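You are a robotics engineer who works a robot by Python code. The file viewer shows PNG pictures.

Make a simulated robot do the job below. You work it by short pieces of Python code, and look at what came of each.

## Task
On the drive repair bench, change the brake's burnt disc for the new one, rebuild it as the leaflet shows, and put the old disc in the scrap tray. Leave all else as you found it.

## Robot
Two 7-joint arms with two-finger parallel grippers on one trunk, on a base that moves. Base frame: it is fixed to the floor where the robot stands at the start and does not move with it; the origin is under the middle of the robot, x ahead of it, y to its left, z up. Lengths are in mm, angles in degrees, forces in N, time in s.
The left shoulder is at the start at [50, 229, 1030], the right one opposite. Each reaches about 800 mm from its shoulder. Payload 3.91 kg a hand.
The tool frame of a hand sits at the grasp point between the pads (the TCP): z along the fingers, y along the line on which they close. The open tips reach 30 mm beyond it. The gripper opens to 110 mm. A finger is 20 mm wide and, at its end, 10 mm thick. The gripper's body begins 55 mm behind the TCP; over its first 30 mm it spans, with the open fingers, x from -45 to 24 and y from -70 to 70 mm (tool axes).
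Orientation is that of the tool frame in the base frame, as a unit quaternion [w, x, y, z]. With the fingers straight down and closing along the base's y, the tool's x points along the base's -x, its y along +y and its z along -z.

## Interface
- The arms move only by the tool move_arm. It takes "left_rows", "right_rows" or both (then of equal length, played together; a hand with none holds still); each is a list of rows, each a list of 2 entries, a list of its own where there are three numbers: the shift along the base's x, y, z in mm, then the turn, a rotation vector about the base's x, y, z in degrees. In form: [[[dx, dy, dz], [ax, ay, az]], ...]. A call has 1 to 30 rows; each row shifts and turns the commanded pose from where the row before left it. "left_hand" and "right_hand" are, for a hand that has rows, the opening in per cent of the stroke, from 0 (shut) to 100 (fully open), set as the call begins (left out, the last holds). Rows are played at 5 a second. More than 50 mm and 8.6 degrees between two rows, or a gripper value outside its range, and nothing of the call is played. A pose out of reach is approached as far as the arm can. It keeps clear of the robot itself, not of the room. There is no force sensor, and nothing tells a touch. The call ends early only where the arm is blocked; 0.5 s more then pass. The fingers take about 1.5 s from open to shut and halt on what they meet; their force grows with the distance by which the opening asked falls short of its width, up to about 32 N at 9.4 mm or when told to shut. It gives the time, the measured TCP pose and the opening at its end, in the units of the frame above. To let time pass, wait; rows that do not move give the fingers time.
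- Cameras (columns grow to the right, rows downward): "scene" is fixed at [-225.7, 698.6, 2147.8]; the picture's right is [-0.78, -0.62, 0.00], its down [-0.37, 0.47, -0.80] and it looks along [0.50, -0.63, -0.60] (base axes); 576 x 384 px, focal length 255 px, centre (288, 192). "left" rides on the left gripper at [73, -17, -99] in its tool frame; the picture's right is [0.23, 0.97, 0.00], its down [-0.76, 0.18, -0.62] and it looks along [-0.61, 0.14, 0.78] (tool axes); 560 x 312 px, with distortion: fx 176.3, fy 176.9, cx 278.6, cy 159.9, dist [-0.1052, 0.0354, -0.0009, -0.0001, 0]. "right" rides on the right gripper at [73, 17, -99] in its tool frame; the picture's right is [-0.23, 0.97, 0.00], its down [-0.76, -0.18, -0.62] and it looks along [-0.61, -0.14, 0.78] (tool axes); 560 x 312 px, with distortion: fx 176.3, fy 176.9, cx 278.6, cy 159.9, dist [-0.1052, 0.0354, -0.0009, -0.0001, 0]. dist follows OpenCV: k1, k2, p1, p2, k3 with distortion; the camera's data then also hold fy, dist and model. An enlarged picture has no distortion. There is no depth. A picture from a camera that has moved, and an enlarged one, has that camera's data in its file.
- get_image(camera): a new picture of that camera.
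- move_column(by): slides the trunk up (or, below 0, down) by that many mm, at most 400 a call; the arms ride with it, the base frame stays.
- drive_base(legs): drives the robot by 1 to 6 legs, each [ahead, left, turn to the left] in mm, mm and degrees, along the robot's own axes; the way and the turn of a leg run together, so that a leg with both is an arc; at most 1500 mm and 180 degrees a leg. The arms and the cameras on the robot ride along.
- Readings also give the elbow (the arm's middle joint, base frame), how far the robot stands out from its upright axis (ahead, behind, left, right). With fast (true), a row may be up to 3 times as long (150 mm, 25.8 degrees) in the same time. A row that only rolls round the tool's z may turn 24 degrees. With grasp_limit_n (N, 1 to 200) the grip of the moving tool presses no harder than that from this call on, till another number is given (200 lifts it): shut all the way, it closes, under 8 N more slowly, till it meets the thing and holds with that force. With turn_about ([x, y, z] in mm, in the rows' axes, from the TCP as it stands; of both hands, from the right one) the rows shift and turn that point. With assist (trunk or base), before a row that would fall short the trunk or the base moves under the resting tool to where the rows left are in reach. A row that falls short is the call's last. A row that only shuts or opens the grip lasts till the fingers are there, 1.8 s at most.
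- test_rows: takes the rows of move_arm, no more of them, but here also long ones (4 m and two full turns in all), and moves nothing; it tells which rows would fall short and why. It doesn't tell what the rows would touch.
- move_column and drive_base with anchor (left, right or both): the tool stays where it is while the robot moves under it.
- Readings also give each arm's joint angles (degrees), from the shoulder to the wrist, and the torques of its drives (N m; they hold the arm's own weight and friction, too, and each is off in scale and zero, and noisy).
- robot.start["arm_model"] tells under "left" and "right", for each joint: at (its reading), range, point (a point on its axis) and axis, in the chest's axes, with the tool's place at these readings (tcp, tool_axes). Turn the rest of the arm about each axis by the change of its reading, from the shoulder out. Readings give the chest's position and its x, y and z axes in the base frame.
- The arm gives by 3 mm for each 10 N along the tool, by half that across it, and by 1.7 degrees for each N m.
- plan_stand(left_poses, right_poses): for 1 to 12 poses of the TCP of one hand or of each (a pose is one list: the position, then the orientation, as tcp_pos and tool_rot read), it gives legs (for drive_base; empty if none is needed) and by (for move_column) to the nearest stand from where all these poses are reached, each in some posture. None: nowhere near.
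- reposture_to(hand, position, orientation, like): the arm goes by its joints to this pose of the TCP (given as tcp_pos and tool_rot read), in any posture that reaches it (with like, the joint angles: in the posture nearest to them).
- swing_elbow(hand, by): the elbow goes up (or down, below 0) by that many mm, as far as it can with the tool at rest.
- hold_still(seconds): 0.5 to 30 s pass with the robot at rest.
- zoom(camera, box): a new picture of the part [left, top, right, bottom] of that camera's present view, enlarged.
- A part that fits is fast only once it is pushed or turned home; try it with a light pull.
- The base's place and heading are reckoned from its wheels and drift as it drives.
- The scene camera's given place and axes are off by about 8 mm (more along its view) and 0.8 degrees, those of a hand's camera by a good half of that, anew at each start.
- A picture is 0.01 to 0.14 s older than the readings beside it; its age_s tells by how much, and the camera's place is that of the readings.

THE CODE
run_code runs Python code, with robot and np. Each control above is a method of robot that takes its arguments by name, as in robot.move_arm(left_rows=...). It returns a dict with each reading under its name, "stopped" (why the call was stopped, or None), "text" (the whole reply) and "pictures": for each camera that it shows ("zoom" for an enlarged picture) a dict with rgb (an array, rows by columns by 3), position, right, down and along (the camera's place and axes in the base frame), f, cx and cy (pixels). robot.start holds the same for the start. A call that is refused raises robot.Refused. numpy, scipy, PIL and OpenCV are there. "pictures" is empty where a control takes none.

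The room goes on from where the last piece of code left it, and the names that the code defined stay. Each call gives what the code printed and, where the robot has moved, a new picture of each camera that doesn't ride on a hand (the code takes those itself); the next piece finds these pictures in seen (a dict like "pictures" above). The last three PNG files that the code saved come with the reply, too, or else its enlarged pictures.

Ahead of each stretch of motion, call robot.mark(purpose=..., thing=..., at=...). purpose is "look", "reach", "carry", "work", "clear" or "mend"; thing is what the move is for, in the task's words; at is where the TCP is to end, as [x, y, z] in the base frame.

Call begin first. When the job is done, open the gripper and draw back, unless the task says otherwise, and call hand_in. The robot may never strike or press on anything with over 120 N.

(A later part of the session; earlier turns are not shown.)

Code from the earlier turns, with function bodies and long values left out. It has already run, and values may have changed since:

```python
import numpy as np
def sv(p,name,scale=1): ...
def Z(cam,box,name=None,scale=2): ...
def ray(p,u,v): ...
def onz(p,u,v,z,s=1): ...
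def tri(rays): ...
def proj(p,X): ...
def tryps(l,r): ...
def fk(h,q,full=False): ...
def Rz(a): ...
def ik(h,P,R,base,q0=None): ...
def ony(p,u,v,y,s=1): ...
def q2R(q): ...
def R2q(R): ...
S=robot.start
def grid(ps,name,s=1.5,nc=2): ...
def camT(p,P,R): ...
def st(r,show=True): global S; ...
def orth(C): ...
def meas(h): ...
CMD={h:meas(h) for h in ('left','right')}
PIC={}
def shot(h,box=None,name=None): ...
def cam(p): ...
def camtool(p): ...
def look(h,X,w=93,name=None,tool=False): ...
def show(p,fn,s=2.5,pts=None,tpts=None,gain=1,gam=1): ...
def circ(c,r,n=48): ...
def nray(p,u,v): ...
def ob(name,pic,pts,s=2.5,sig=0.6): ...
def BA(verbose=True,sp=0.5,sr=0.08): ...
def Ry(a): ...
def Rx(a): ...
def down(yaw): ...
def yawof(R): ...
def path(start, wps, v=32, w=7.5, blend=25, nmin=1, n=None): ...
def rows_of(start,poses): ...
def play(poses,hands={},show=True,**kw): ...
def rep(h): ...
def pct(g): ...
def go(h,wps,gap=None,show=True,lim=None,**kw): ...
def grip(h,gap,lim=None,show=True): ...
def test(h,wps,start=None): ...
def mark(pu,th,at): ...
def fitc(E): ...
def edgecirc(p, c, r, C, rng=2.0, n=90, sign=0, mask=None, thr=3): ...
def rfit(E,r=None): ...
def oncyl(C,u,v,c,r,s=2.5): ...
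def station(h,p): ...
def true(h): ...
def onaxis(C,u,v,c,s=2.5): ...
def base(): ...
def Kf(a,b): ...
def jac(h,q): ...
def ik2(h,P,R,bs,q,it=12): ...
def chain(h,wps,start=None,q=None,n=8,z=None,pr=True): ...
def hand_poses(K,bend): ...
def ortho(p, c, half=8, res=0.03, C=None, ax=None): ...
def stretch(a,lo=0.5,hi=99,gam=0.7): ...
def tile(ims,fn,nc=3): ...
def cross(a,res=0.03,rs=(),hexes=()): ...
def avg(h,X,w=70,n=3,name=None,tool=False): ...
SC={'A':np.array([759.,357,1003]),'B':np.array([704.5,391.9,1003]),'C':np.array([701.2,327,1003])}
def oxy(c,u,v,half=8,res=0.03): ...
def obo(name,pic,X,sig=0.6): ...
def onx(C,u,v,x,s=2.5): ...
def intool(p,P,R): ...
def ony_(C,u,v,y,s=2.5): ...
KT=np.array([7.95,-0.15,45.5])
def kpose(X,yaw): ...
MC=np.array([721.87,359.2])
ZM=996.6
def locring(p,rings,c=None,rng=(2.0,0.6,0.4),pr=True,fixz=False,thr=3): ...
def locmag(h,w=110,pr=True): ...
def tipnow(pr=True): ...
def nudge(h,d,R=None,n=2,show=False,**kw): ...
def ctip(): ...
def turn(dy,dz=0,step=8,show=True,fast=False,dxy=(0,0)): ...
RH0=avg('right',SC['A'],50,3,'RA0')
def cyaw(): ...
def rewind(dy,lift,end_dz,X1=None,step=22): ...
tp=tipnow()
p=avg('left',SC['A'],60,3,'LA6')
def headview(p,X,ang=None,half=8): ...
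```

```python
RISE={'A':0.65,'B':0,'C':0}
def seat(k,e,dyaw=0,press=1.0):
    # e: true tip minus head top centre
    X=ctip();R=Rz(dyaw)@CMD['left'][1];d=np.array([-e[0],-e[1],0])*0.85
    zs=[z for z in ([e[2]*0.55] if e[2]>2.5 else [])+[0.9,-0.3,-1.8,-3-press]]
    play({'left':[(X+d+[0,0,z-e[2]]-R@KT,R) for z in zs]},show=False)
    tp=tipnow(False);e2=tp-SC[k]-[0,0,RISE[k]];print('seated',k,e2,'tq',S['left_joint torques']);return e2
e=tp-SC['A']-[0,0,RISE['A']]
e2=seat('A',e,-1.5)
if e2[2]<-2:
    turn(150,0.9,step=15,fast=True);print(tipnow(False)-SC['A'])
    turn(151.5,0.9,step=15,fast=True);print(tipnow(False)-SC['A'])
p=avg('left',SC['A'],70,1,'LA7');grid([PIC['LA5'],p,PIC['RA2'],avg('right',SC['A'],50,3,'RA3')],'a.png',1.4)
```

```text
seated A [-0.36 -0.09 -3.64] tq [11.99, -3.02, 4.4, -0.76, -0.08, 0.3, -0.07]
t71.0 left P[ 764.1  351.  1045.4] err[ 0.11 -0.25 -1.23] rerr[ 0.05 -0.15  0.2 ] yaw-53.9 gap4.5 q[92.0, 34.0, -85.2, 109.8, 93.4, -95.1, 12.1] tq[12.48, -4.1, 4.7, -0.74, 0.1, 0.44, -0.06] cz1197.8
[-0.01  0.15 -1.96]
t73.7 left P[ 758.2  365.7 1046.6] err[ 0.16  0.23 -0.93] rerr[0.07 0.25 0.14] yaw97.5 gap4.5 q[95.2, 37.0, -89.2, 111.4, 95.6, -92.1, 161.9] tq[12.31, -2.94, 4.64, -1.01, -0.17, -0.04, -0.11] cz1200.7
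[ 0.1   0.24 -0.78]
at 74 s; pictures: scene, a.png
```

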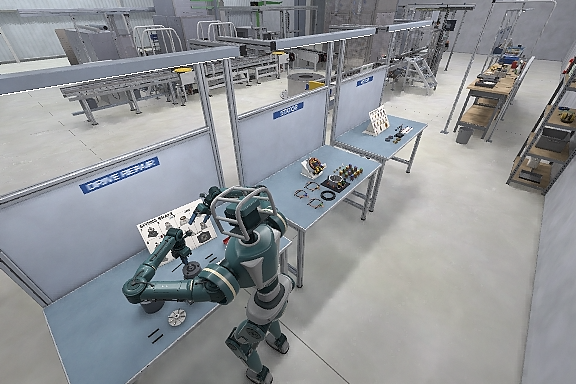

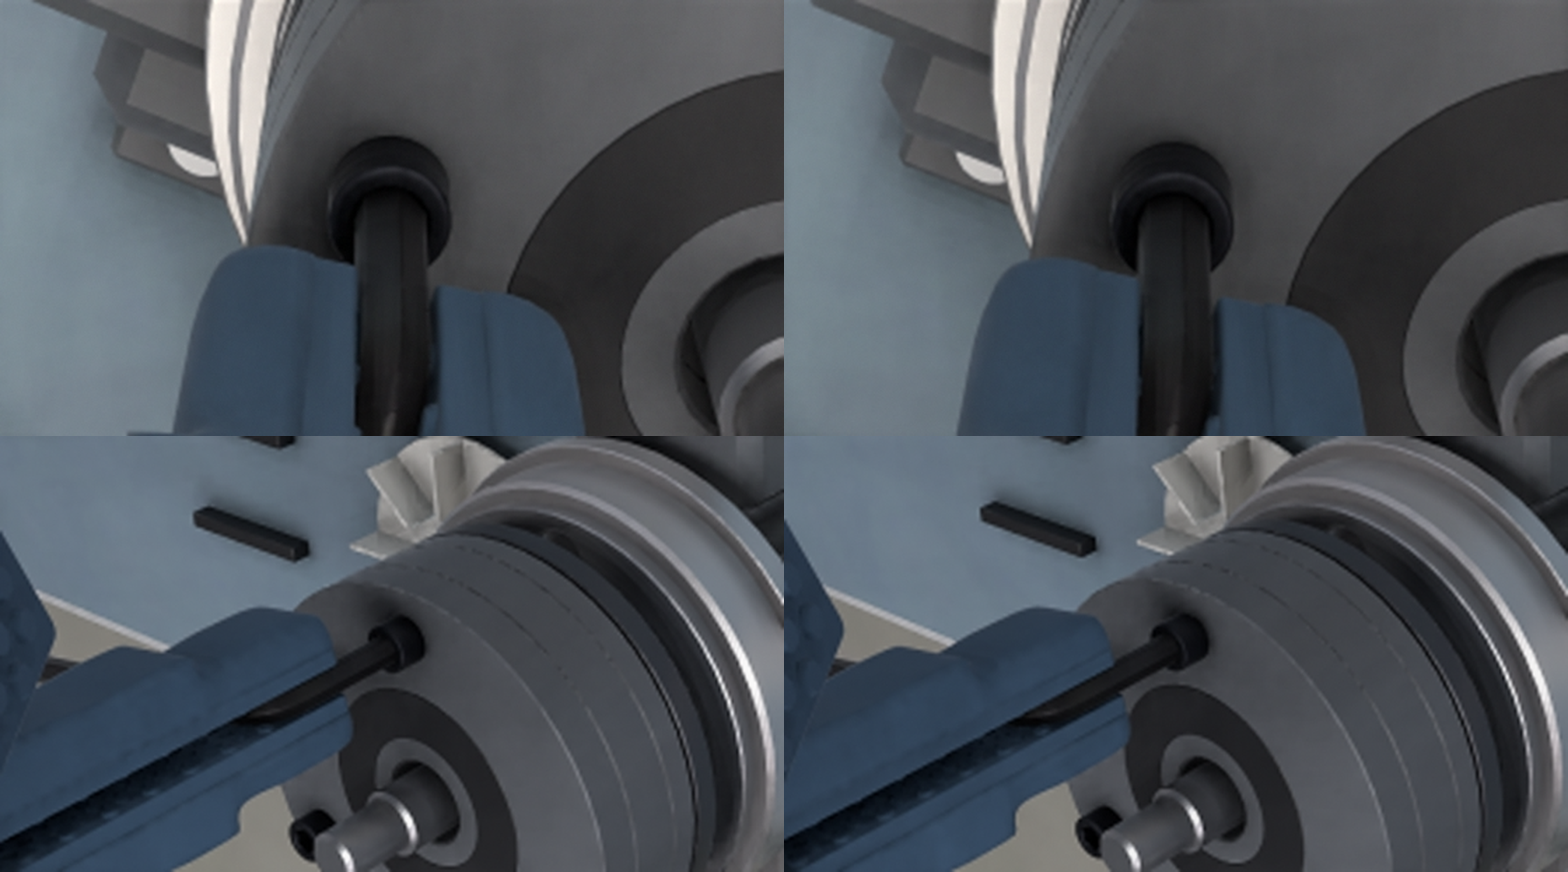

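```python
def headz(p,X,z0=0,pr=False):
    # rise of the head's lower edge; near side arc against the magnet
    C=cam(p);v=C['position']-X;a0=np.degrees(np.arctan2(v[1],v[0]));z=ZM+z0
    for rg in (0.9,0.4,0.3):
        E=edgecirc(p,[X[0],X[1],z],4.83,C,rg,n=120,sign=1,mask=lambda a:abs((a-a0+180)%360-180)<80,thr=1.0)
        c,r,m,n=rfit(E,4.83);u=v[:2]/np.linalg.norm(v[:2]);tn=np.linalg.norm(v[:2])/(C['position'][2]-z)
        z-=((c-X[:2])@u)/tn
    side=(c-X[:2])@np.array([-u[1],u[0]])
    if pr: print('rise',round(z-ZM,2),'side',round(side,2),m,n)
    return z-ZM
for n in ('LA1','LA3','LA5','LA6','LA7'): print(n,end=' ');headz(PIC[n],SC['A'],0.5,True)
```

```text
LA1 rise -0.4 side 0.01 0.017250329396991226 53
LA3 rise -0.5 side -0.0 0.019353355771099423 54
LA5 rise 0.24 side 0.12 0.0284231596532587 45
LA6 rise -0.01 side 0.01 0.025850706017515712 49
LA7 rise 1.15 side 0.18 0.015416251744354348 45
at 74 s; pictures: none, as the robot has not moved
```

```python
RINGS=[(ZM,24.925),(ZM,14.065)]
RISE['A']=1.15
def tohead(k,yaw,lift,hover=3.5):
    X1=SC[k]+[0,0,RISE[k]];return rewind(yaw-cyaw(),lift,hover,X1)
mark('carry','hex key into the second screw',kpose(SC['B'],-179.5)[0])
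tohead('B',-179.5,17,4.5)
tp=tipnow();e=tp-SC['B'];print(e)
p=avg('left',SC['B'],60,2,'LB1');tile([headview(p,SC['B'],cyaw()),headview(PIC['L5B'],SC['B'],0.5),headview(PIC['L5C'],SC['C'],-2.6)],'a.png');show(PIC['mag'],'b.png',2)
```

```text
t77.3 left P[ 697.2  390.4 1052.5] err[ 0.33 -1.53  0.25] rerr[ 0.   -0.23 -0.16] yaw-179.7 gap4.5 q[86.5, 46.3, -77.4, 126.0, 93.8, -99.5, -109.9] tq[10.74, -2.33, 3.75, -0.54, -0.06, -0.07, -0.04] cz1200.9
loc left true-cmd [-0.44 -0.89  0.13] true-read [-0.77  0.42 -0.03] n 224 med 0.027
[-0.26 -0.9   4.66]
at 77 s; pictures: scene, a.png, b.png
```

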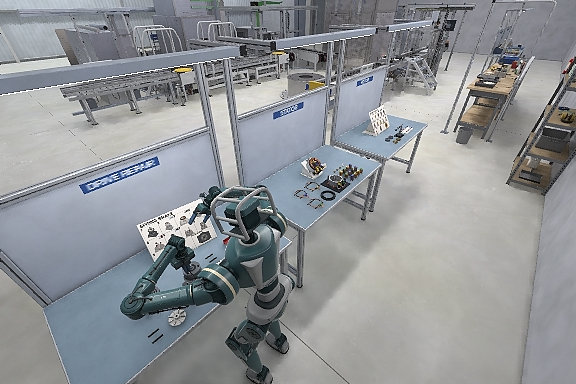

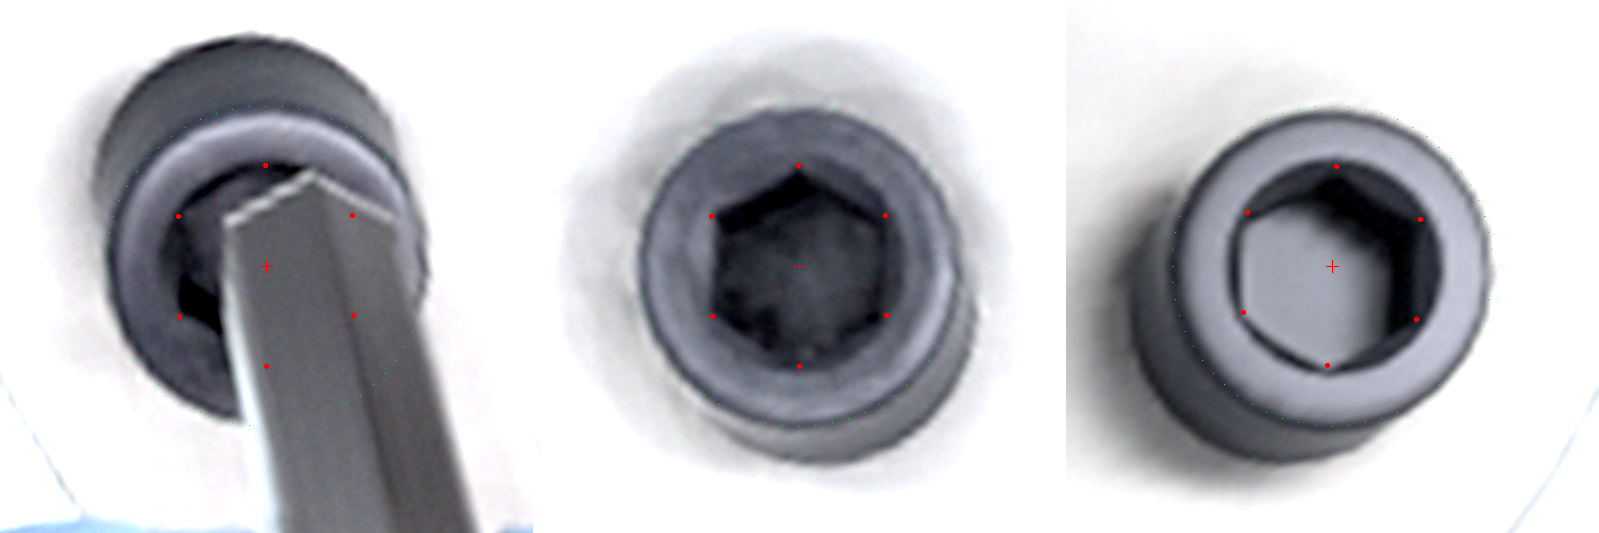

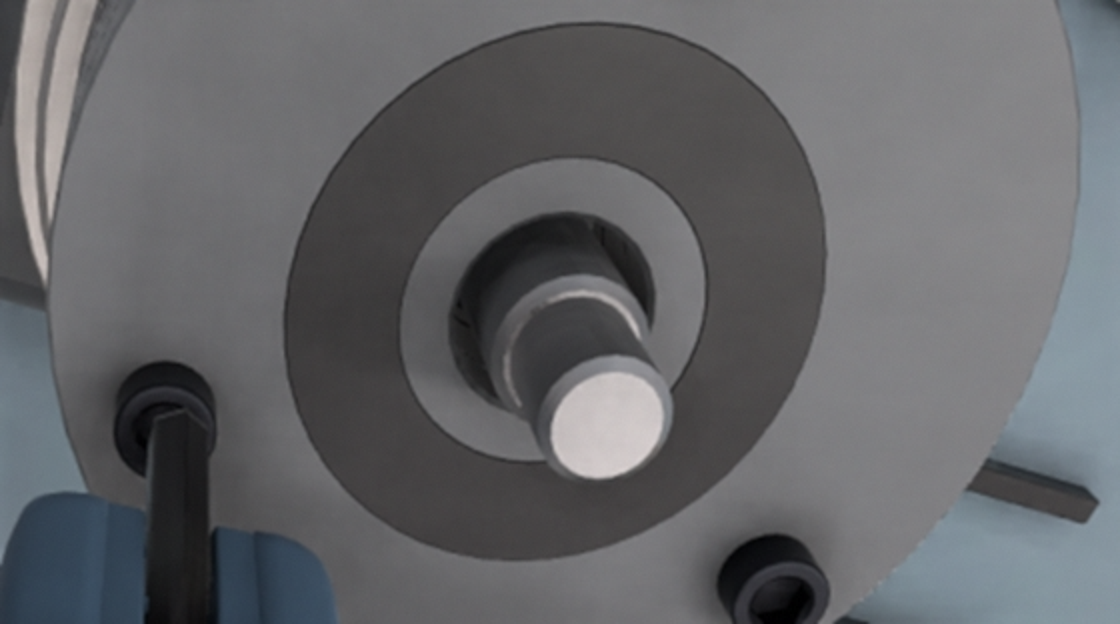

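```python
p=avg('left',[7.5,0,40],60,2,'keytip2',tool=True);grid([PIC['keytip'],p],'a.png',1.4)
p=avg('right',SC['B']+[0,0,25],80,2,'RB1');Pl,Rl=true('left')
locmag('right')
show(p,'b.png',gam=.7,pts=[Pl+Rl@np.array(x) for x in ([7.95,0,45.5],[7.95,0,30],[-10,0,12.6],[-40,0,12.6],[-83.7,0,12.6])])
```

```text
loc right true-cmd [-1.17 -0.87  0.52] true-read [-1.33 -0.51 -0.3 ] n 198 med 0.043
at 77 s; pictures: a.png, b.png
```

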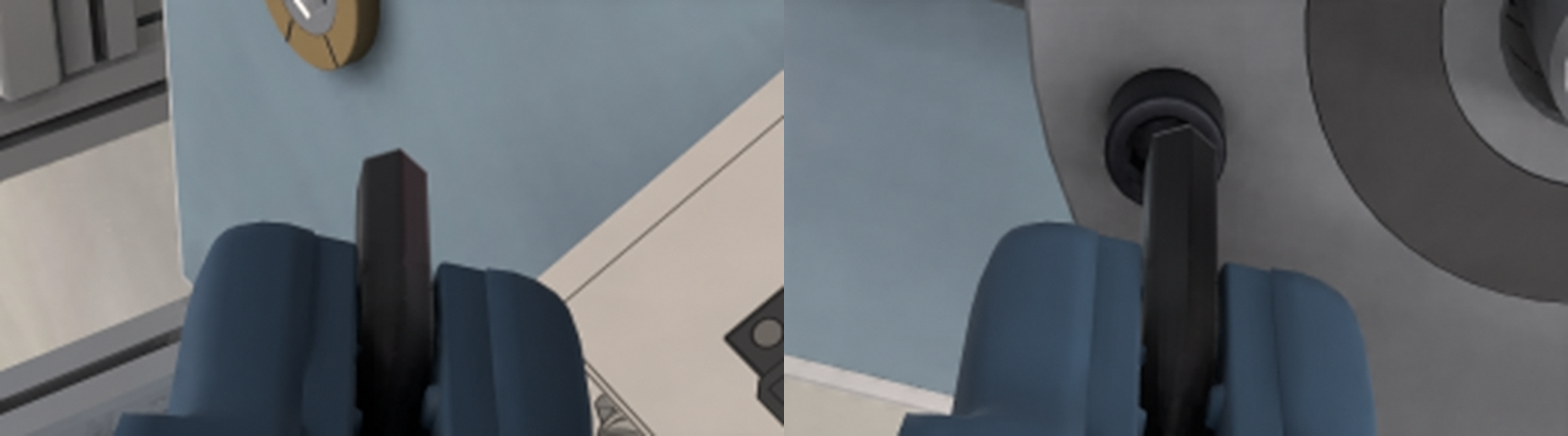

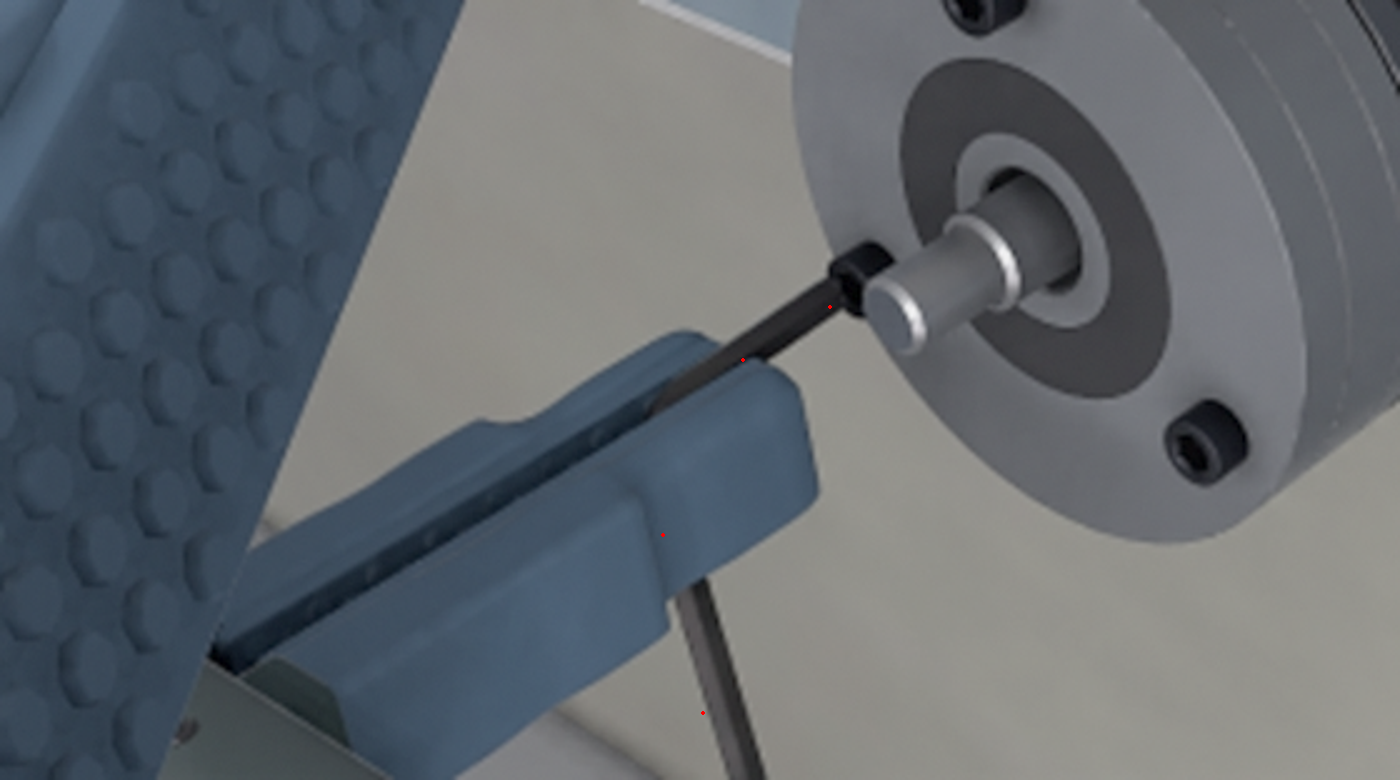

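```python
pa=avg('left',SC['A']+[0,0,1],60,3,'LA8');headz(pa,SC['A'],1,True)
pr_=avg('right',SC['A'],40,3,'RA4')
tile([headview(pa,SC['A']+[0,0,1.15],97.4),headview(pr_,SC['A']+[0,0,1.15],97.4),headview(PIC['L5A'],SC['A'],-2.6)],'a.png')
pk=avg('right',Pl+Rl@np.array([-30,0,25]),110,3,'RB2');show(pk,'b.png',gam=.7)
show(PIC['keytip2'],'c.png',gam=.5)
```

```text
rise 0.43 side 0.08 0.05107700953804173 43
at 77 s; pictures: a.png, b.png, c.png
```

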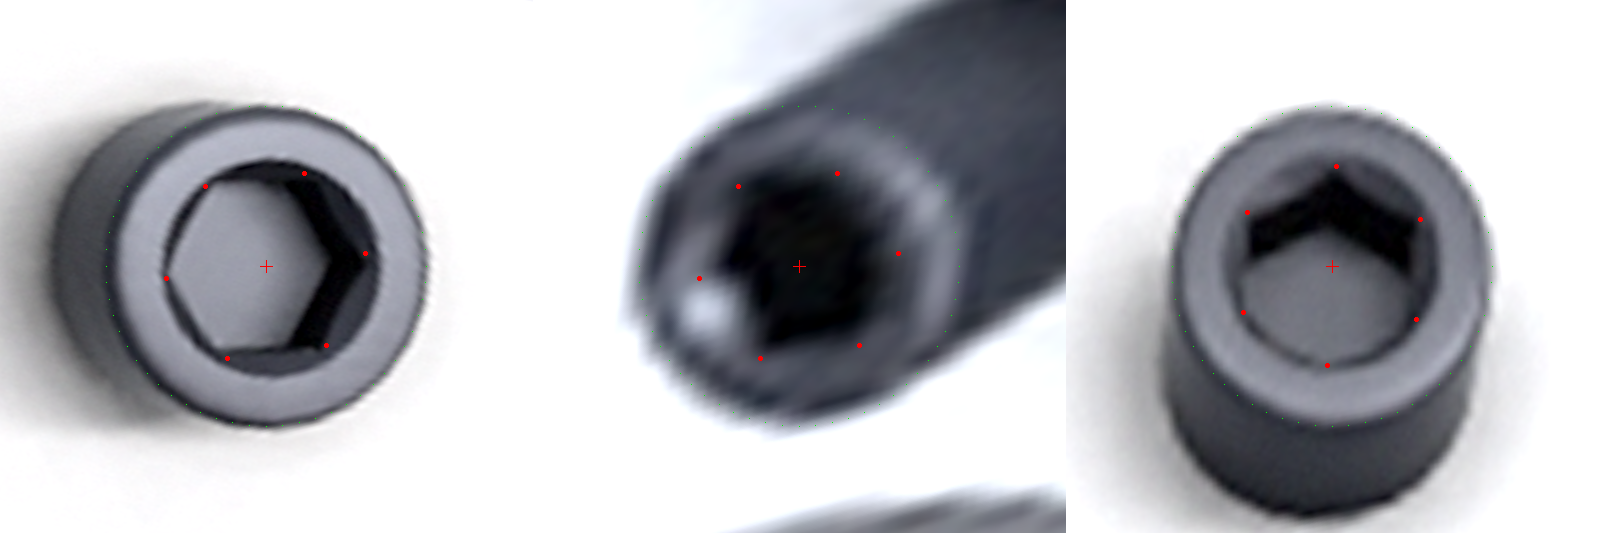

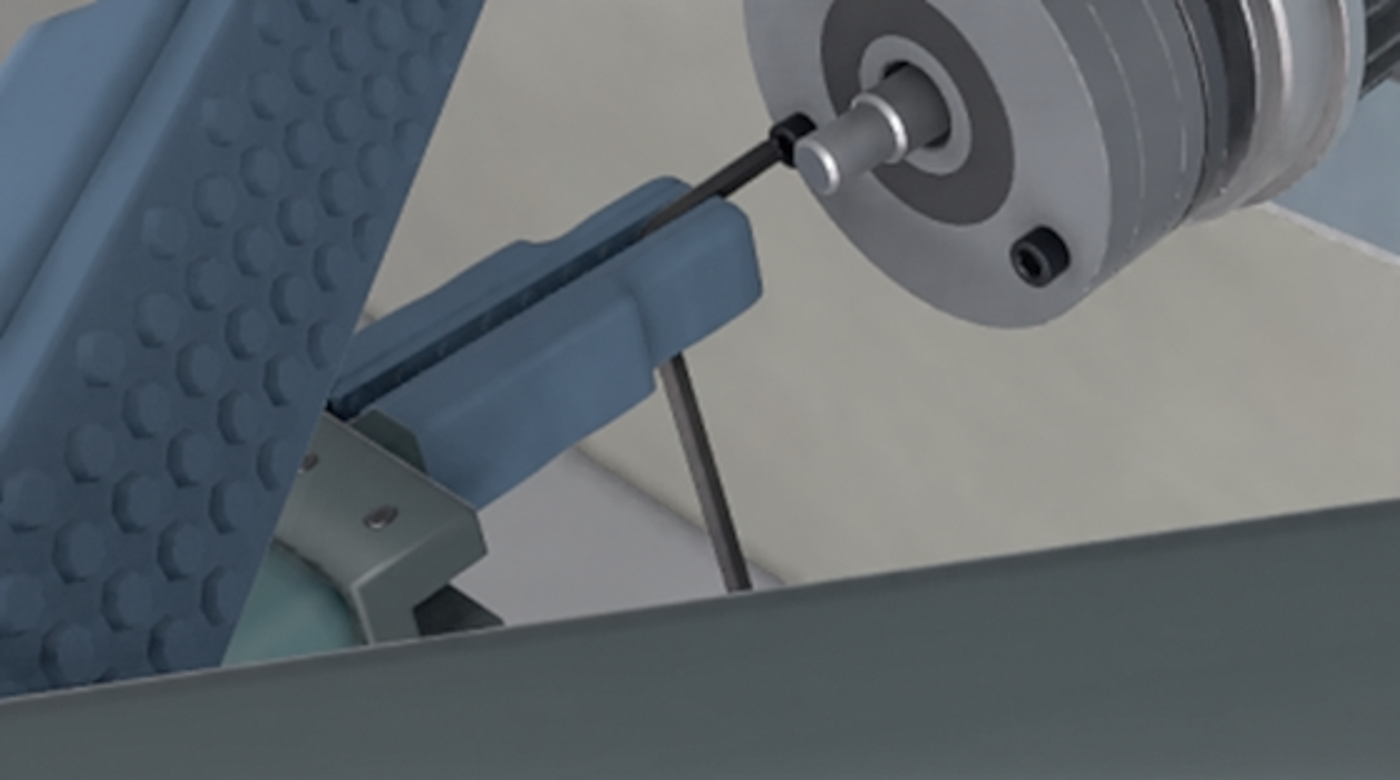

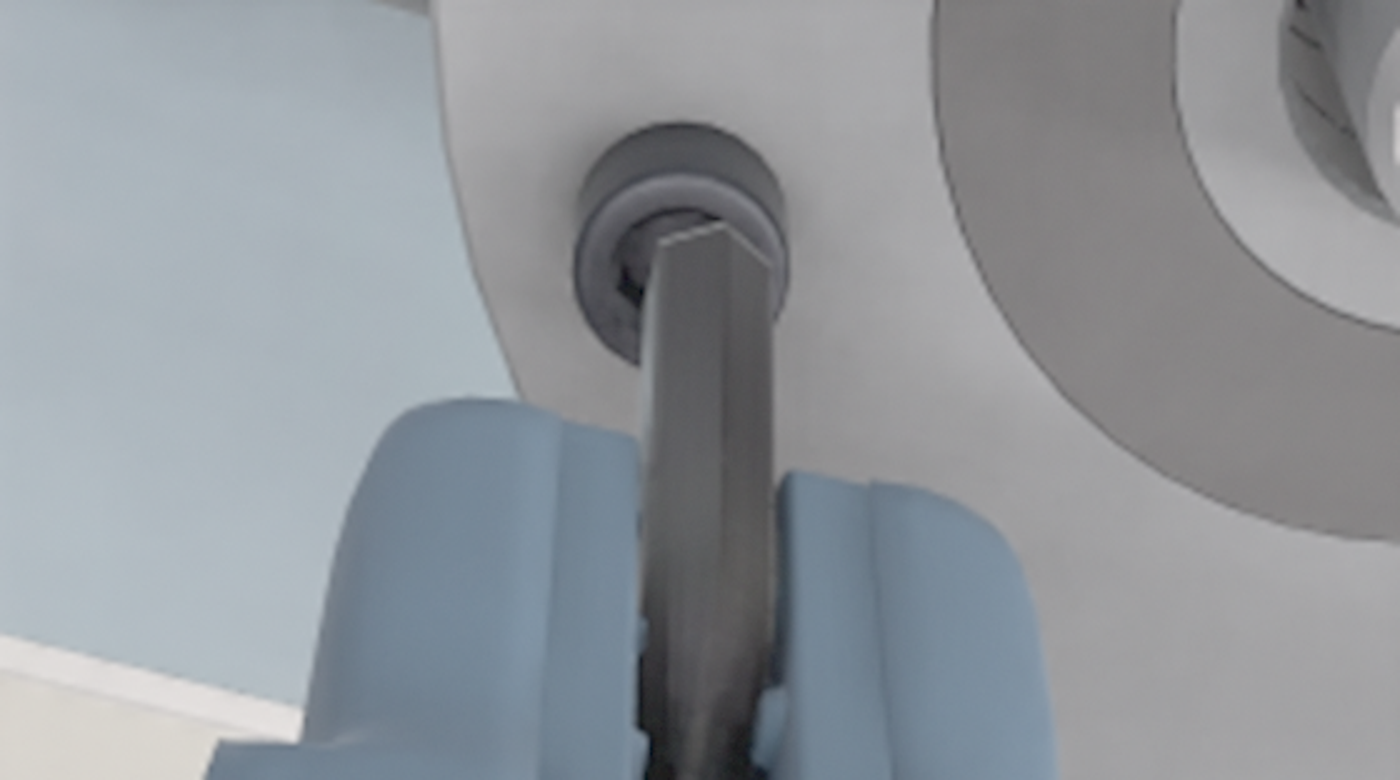

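```python
C=intool(PIC['RB2'],Pl,Rl)
a1,a2=ony_(C,672,362,0),ony_(C,738,587,0);print(a1,a2)
phi=np.degrees(np.arctan2(a2[2]-a1[2],a1[0]-a2[0]));print(phi)
C1=intool(PIC['RB1'],Pl,Rl);b1,b2=ony_(C1,691,592,0),ony_(C1,745,775,0);print(b1,b2,np.degrees(np.arctan2(b2[2]-b1[2],b1[0]-b2[0])))
print('short',ony_(C1,760,340,0),ony_(C1,835,295,0))
for z in (46,47,48):
    V=[onz(camtool(PIC['keytip2']),u,v,z,2.5) for u,v in [(722,222),(660,242),(769,265)]];print(z,V)
```

```text
[-20.48   0.    15.29] [-79.12   0.    19.09]
3.7136633837102915
[-20.85   0.    14.83] [-54.07   0.    17.02] 3.7628483778768858
short [ 9.26  0.   33.29] [ 9.23  0.   46.63]
46 [array([12.65, -0.24, 46.  ]), array([11.18, -2.63, 46.  ]), array([11.24,  2.17, 46.  ])]
47 [array([12.26, -0.14, 47.  ]), array([10.78, -2.55, 47.  ]), array([10.83,  2.29, 47.  ])]
48 [array([11.86, -0.04, 48.  ]), array([10.38, -2.46, 48.  ]), array([10.43,  2.41, 48.  ])]
at 77 s; pictures: none, as the robot has not moved
```

```python
KT=np.array([9.67,-0.2,46.2]);KR=Ry(3.7)
def kpose(X,yaw): 
    R=down(yaw)@KR.T;return (np.array(X,float)-R@KT,R)
def cyaw():
    y=yawof(CMD['left'][1]@KR);g=S['left_joint angles'][6]-65
    return y+360*round((g-y)/360)
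Pl,Rl=true('left');e=Pl+Rl@KT-SC['B'];print(e)
go('left',[kpose(ctip()-e*[1,1,0]+[0,0,2.2-e[2]],-179.5)],n=3)
tp=tipnow();e=tp-SC['B'];print(e)
p=avg('left',SC['B'],60,2,'LB2');tile([headview(p,SC['B'],cyaw())],'a.png',1)
```

```text
[ 1.46 -0.84  3.96]
t78.2 left P[ 699.1  391.5 1051.1] err[ 0.69 -1.3   0.08] rerr[ 0.01  0.08 -0.04] yaw-179.5 gap4.5 q[86.3, 45.2, -77.7, 122.8, 96.6, -101.1, -111.4] tq[10.55, -2.83, 3.95, -0.59, 0.0, -0.07, -0.11] cz1200.9
loc left true-cmd [-0.31 -0.45 -0.22] true-read [-1.1   0.25 -0.36] n 223 med 0.021
[-0.16  0.43  1.8 ]
at 78 s; pictures: scene, a.png
```

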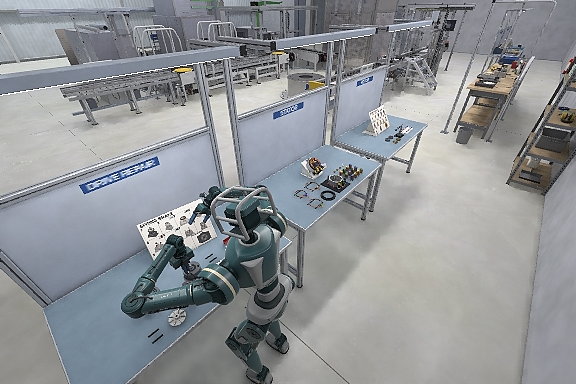

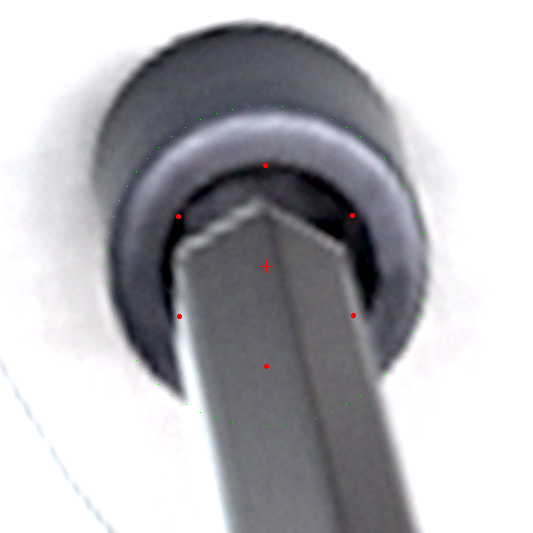

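```python
mark('work','second screw',CMD['left'][0]-[0,0,5])
e2=seat('B',e,0,0.8)
if e2[2]<-2:
    turn(10,step=4);turn(10,step=5)
    turn(100-cyaw(),0.75,step=15,fast=True);print(tipnow(False)-SC['B'])
p=avg('left',SC['B'],70,1,'LB3');headz(p,SC['B'],.5,True);grid([PIC['LB2'],p],'a.png',1.4)
```

```text
seated B [-0.23  0.02 -2.98] tq [10.24, -2.41, 3.13, -0.21, -0.17, -0.02, -0.01]
t80.2 left P[ 698.4  390.8 1045.8] err[-0.29 -0.47  0.38] rerr[ 0.   -0.02  0.18] yaw-169.3 gap4.5 q[87.1, 45.8, -79.3, 123.1, 96.7, -98.9, -101.6] tq[10.67, -1.9, 3.86, -0.3, -0.1, -0.24, 0.02] cz1198.6
t80.8 left P[ 699.3  389.4 1046. ] err[ 0.26 -0.76  0.58] rerr[-0.27 -0.02 -0.21] yaw-159.7 gap4.5 q[87.0, 45.9, -79.2, 123.1, 96.8, -98.4, -92.1] tq[10.9, -2.06, 4.06, -0.62, -0.2, 0.03, -0.02] cz1198.6
t84.8 left P[ 704.2  398.7 1046.1] err[ 0.34 -0.52 -0.07] rerr[-0.03 -0.09  0.39] yaw100.4 gap4.5 q[93.2, 45.5, -85.2, 124.0, 94.9, -98.1, 168.9] tq[9.59, -2.37, 2.92, -0.53, -0.16, -0.06, 0.0] cz1195.7
[-0.26  0.05 -2.68]
rise 0.46 side -0.33 0.016171170553773706 23
at 85 s; pictures: scene, a.png
```

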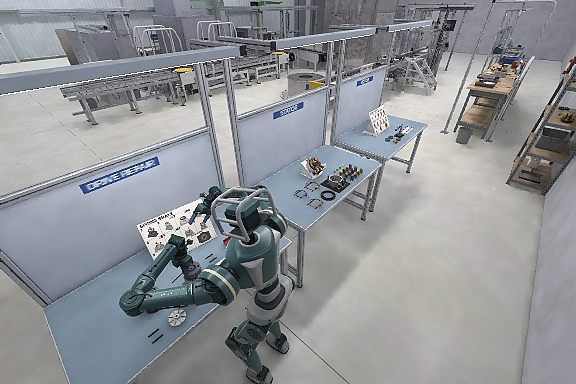

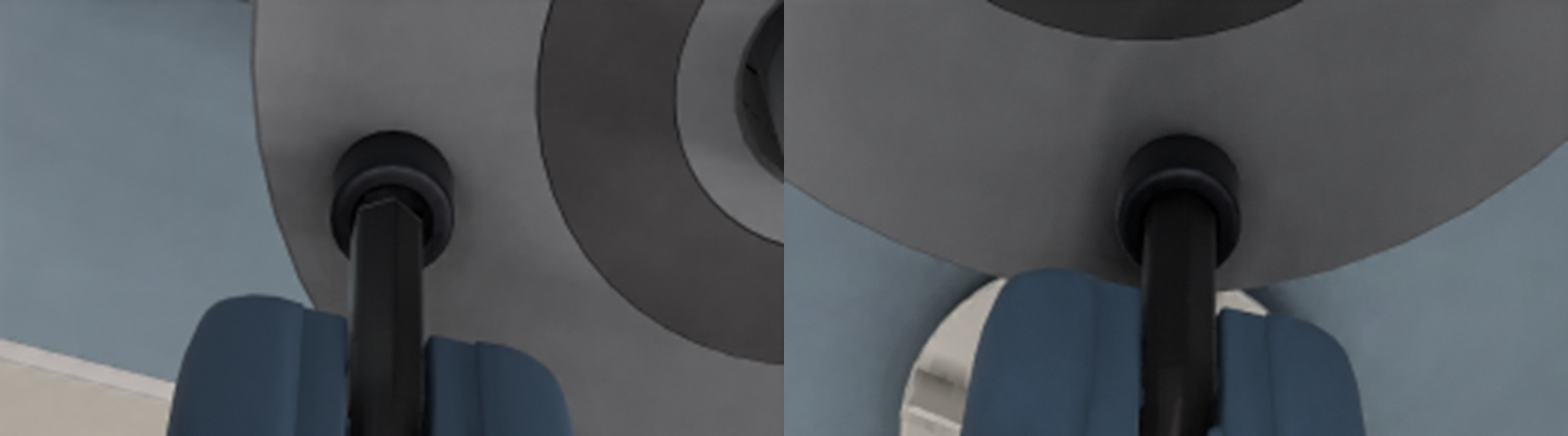

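```python
RISE['B']=0.78
def unseat(back=-2.5,h=6):
    X=ctip();R=Rz(back)@CMD['left'][1]
    play({'left':[(X+[0,0,z]-R@KT,R) for z in (0.3,1.4,2.7,4.2,h)]},show=False)
def keycheck(name=None):
    p=avg('left',[7.5,0,40],60,1,name,tool=True);return p
unseat();tp=tipnow();print(tp-SC['B']);k1=keycheck()
mark('carry','hex key into the third screw',kpose(SC['C'],-182.8)[0])
tohead('C',-182.8,11,2.6)
tp=tipnow();e=tp-SC['C'];print(e)
grid([PIC['keytip2'],k1,keycheck()],'b.png',1,3)
p=avg('left',SC['C'],60,2,'LC1');tile([headview(p,SC['C'],cyaw())],'a.png',1)
```

```text
loc left true-cmd [-0.01 -0.77 -0.55] true-read [ 0.2   0.36 -0.31] n 217 med 0.018
[ 0.64 -0.3   2.66]
t89.9 left P[ 695.9  327.7 1050.8] err[ 0.63 -0.44 -0.98] rerr[0.14 0.08 0.04] yaw177.3 gap4.5 q[88.1, 33.1, -79.0, 120.8, 97.4, -100.4, -104.5] tq[12.01, -2.7, 4.23, -0.74, 0.09, -0.13, -0.11] cz1195.9
loc left true-cmd [ 0.16 -0.27 -1.64] true-read [-0.15  0.5  -0.84] n 215 med 0.019
[ 0.13 -0.17  0.95]
at 90 s; pictures: scene, b.png, a.png
```

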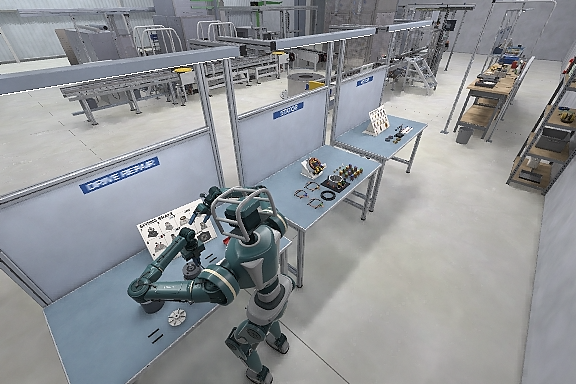

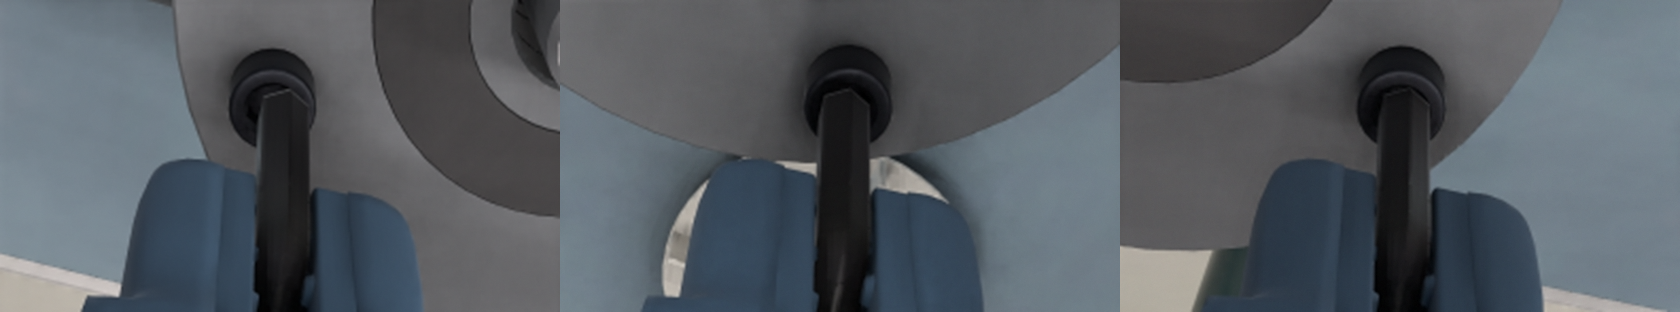

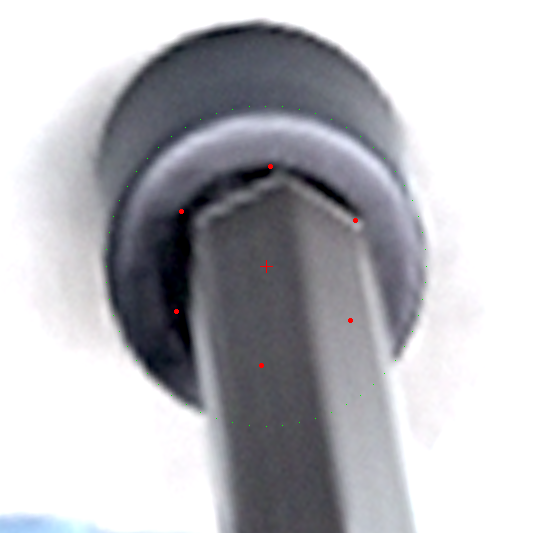

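```python
def seat(k,e,dyaw=0,press=1.0):
    X=ctip();R=Rz(dyaw)@CMD['left'][1];d=np.array([-e[0],-e[1],0])*0.85
    zs=[z for z in ([e[2]*0.6] if e[2]>2.5 else [])+[min(0.9,e[2]-0.2),-0.4,-1.8,-3-press]]
    play({'left':[(X+d+[0,0,z-e[2]]-R@KT,R) for z in zs]},show=False)
    tp=tipnow(False);e2=tp-SC[k]-[0,0,RISE[k]];print('seated',k,e2,'tq',S['left_joint torques']);return e2
mark('work','third screw',CMD['left'][0]-[0,0,5])
e2=seat('C',e+[0,-0.1,0],0,0.6)
if e2[2]<-2:
    turn(18,step=5)
    turn(92-cyaw(),0.75,step=15,fast=True);print(tipnow(False)-SC['C'])
    p=avg('left',SC['C'],70,1,'LC3');headz(p,SC['C'],.5,True)
    unseat();print(tipnow(False)-SC['C']);RISE['C']=0.76
grid([PIC['keytip2'],keycheck()],'a.png',1.2)
```

```text
seated C [-0.28 -0.22 -2.98] tq [11.82, -3.22, 3.91, -0.64, 0.09, 0.22, -0.08]
t92.1 left P[ 696.9  326.7 1044.1] err[ 1.46  0.39 -3.13] rerr[-0.09  0.11  0.22] yaw-164.6 gap4.5 q[87.3, 33.8, -79.2, 121.3, 96.9, -98.8, -86.5] tq[12.15, -2.82, 4.66, -0.7, -0.04, -0.11, 0.01] cz1195.9
t96.1 left P[ 702.   334.2 1045.7] err[ 0.61 -0.7  -2.28] rerr[ 0.03 -0.24  0.34] yaw92.4 gap4.5 q[93.2, 33.3, -85.6, 122.2, 94.7, -97.5, 171.3] tq[11.64, -3.49, 3.52, -0.48, 0.28, 0.09, -0.11] cz1197.8
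[ 0.33  0.23 -2.96]
rise -0.01 side 0.28 0.014537290314187601 28
[-0.22 -0.6   3.1 ]
at 98 s; pictures: scene, a.png
```

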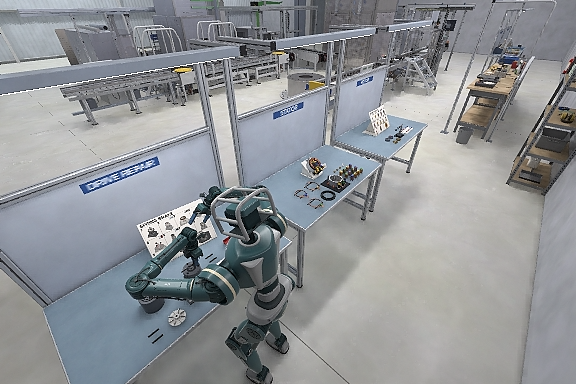

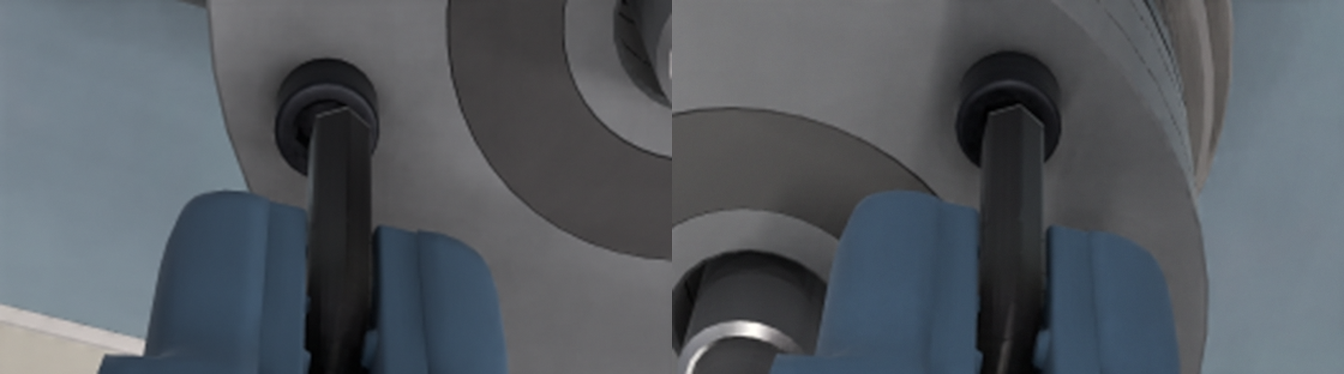

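```python
LW=(np.array([756,585,1065.]),down(-30)@KR.T)
w=[(CMD['left'][0]+[0,0,25],CMD['left'][1]),(np.array([725,430,1085.]),down(45)@KR.T),LW]
test('left',w)
mark('clear','hex key',LW[0])
go('left',w,v=32,w=8.2)
def ryaw():
    y=yawof(CMD['right'][1]);g=-125-S['right_joint angles'][6]
    return y+360*round((g-y)/360)
w=[(np.array([790,260,1110.]),down(-230)),(np.array([*SC['C'][:2],1075]),down(-280)),(np.array([*SC['C'][:2],1045]),down(-285))]
test('right',w+[(np.array([*SC['C'][:2],1028]),down(y)) for y in (-285,-200,-100,0,30)])
chain('right',w)
```

```text
every row is in reach
t101.3 left P[ 757.1  584.8 1062.7] err[ 1.1 -0.2 -2.3] rerr[ 0.2  -0.27  0.32] yaw-29.7 gap4.5 q[88.8, 66.9, -77.9, 104.9, 92.2, -96.8, -1.8] tq[10.29, -2.33, 4.41, -0.15, -0.13, 0.08, -0.03] cz1195.4
right hand would fall short: row 4 (row 4: the arm would meet the robot's body; short by 13.0 mm and 0.0 degrees; another posture of the arm reaches the last pose; with assist the robot looks for a place from which the rows are in reach)
[105.  14. -89.  93. -75.  94. 140.] err 0.0 margin 21 elbow [ 769.25  -38.85 1273.89]
[ 149.  -18. -132.   96.  -16.   52.  169.] err 0.0 margin 1 elbow [ 609.78   98.66 1436.24]
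[ 149.  -23. -136.   97.   -9.   46.  169.] err 0.9 margin 0 elbow [ 598.66  121.46 1428.38]
at 101 s; pictures: scene
```

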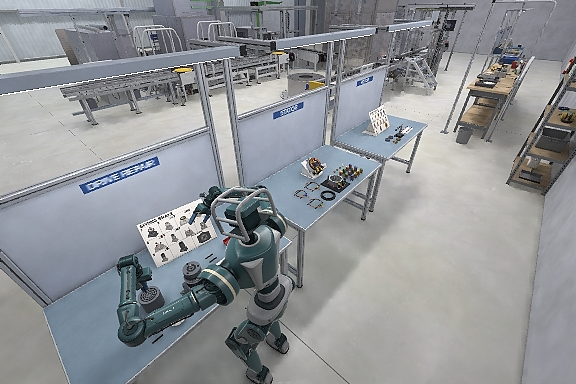

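```python
for k in 'CAB':
    X=SC[k][:2];w=[(np.array([790,260,1110.]),down(-200)),(np.array([*X,1075]),down(-200)),(np.array([*X,1028]),down(-200))]
    print(k);chain('right',w)
    for y in (-240,-260):
        test('right',w+[(np.array([*X,1028]),down(y)) for y in (y,-150,-50,30,45)])
```

```text
C
[105.  14. -89.  93. -76.  94. 110.] err 0.0 margin 21 elbow [ 769.47  -38.79 1273.06]
[105.   0. -92.  96. -75.  87. 125.] err 0.0 margin 23 elbow [ 759.9    33.2  1277.07]
[101.  -0. -96.  97. -80.  83. 126.] err 0.0 margin 23 elbow [ 765.36   35.92 1250.8 ]
every row is in reach
every row is in reach
A
[105.  14. -89.  93. -76.  94. 110.] err 0.0 margin 21 elbow [ 769.47  -38.79 1273.06]
[104.  -4. -93.  79. -76.  89. 113.] err 0.0 margin 19 elbow [ 755.69   56.85 1267.47]
[ 98.  -4. -95.  81. -81.  86. 114.] err 0.0 margin 19 elbow [ 761.62   57.38 1236.07]
every row is in reach
every row is in reach
B
[105.  14. -89.  93. -76.  94. 110.] err 0.0 margin 21 elbow [ 769.47  -38.79 1273.06]
[104. -12. -92.  79. -75.  88. 120.] err 0.0 margin 11 elbow [ 740.35   93.58 1269.35]
[ 98. -12. -93.  81. -82.  87. 122.] err 0.0 margin 11 elbow [ 747.05   94.83 1233.54]
every row is in reach
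every row is in reach
at 101 s; pictures: scene
```

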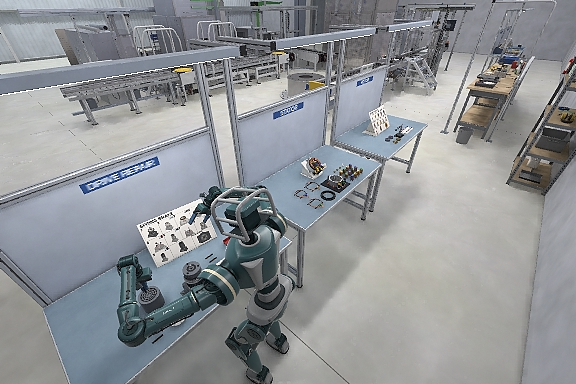

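```python
def ryaw():
    y=yawof(CMD['right'][1]);g=-82-S['right_joint angles'][6]
    return y+360*round((g-y)/360)
X=SC['A'][:2]
mark('reach','first screw',[*X,1028])
go('right',[(np.array([800,270,1105.]),down(-205)),(np.array([*X,1075]),down(-232)),(np.array([*X,1042]),down(-235),16)],gap=19,w=8.2)
P,R=locmag('right');print(P-SC['A']);show(look('right',SC['A'],130),'a.png',gam=.7)
locmag('left');show(avg('left',[*MC,1005],70,2,'LW1'),'b.png',gam=.7)
```

```text
t104.3 right P[ 759.8  356.9 1042.1] err[ 0.95 -0.63  0.1 ] rerr[0.15 0.05 0.23] yaw125.2 gap18.6 q[93.8, -3.8, -88.0, 80.3, -86.5, 92.2, 149.2] tq[13.47, -0.33, 6.01, -0.25, -0.14, -0.05, 0.12] cz1199.7
loc right true-cmd [ 0.66 -0.06  1.17] true-read [-0.31  0.15  1.  ] n 110 med 0.02
[ 0.66 -0.06 40.93]
loc left true-cmd [ 0.58 -0.24 -0.7 ] true-read [-0.09 -0.02  0.73] n 205 med 0.065
at 104 s; pictures: scene, a.png, b.png
```

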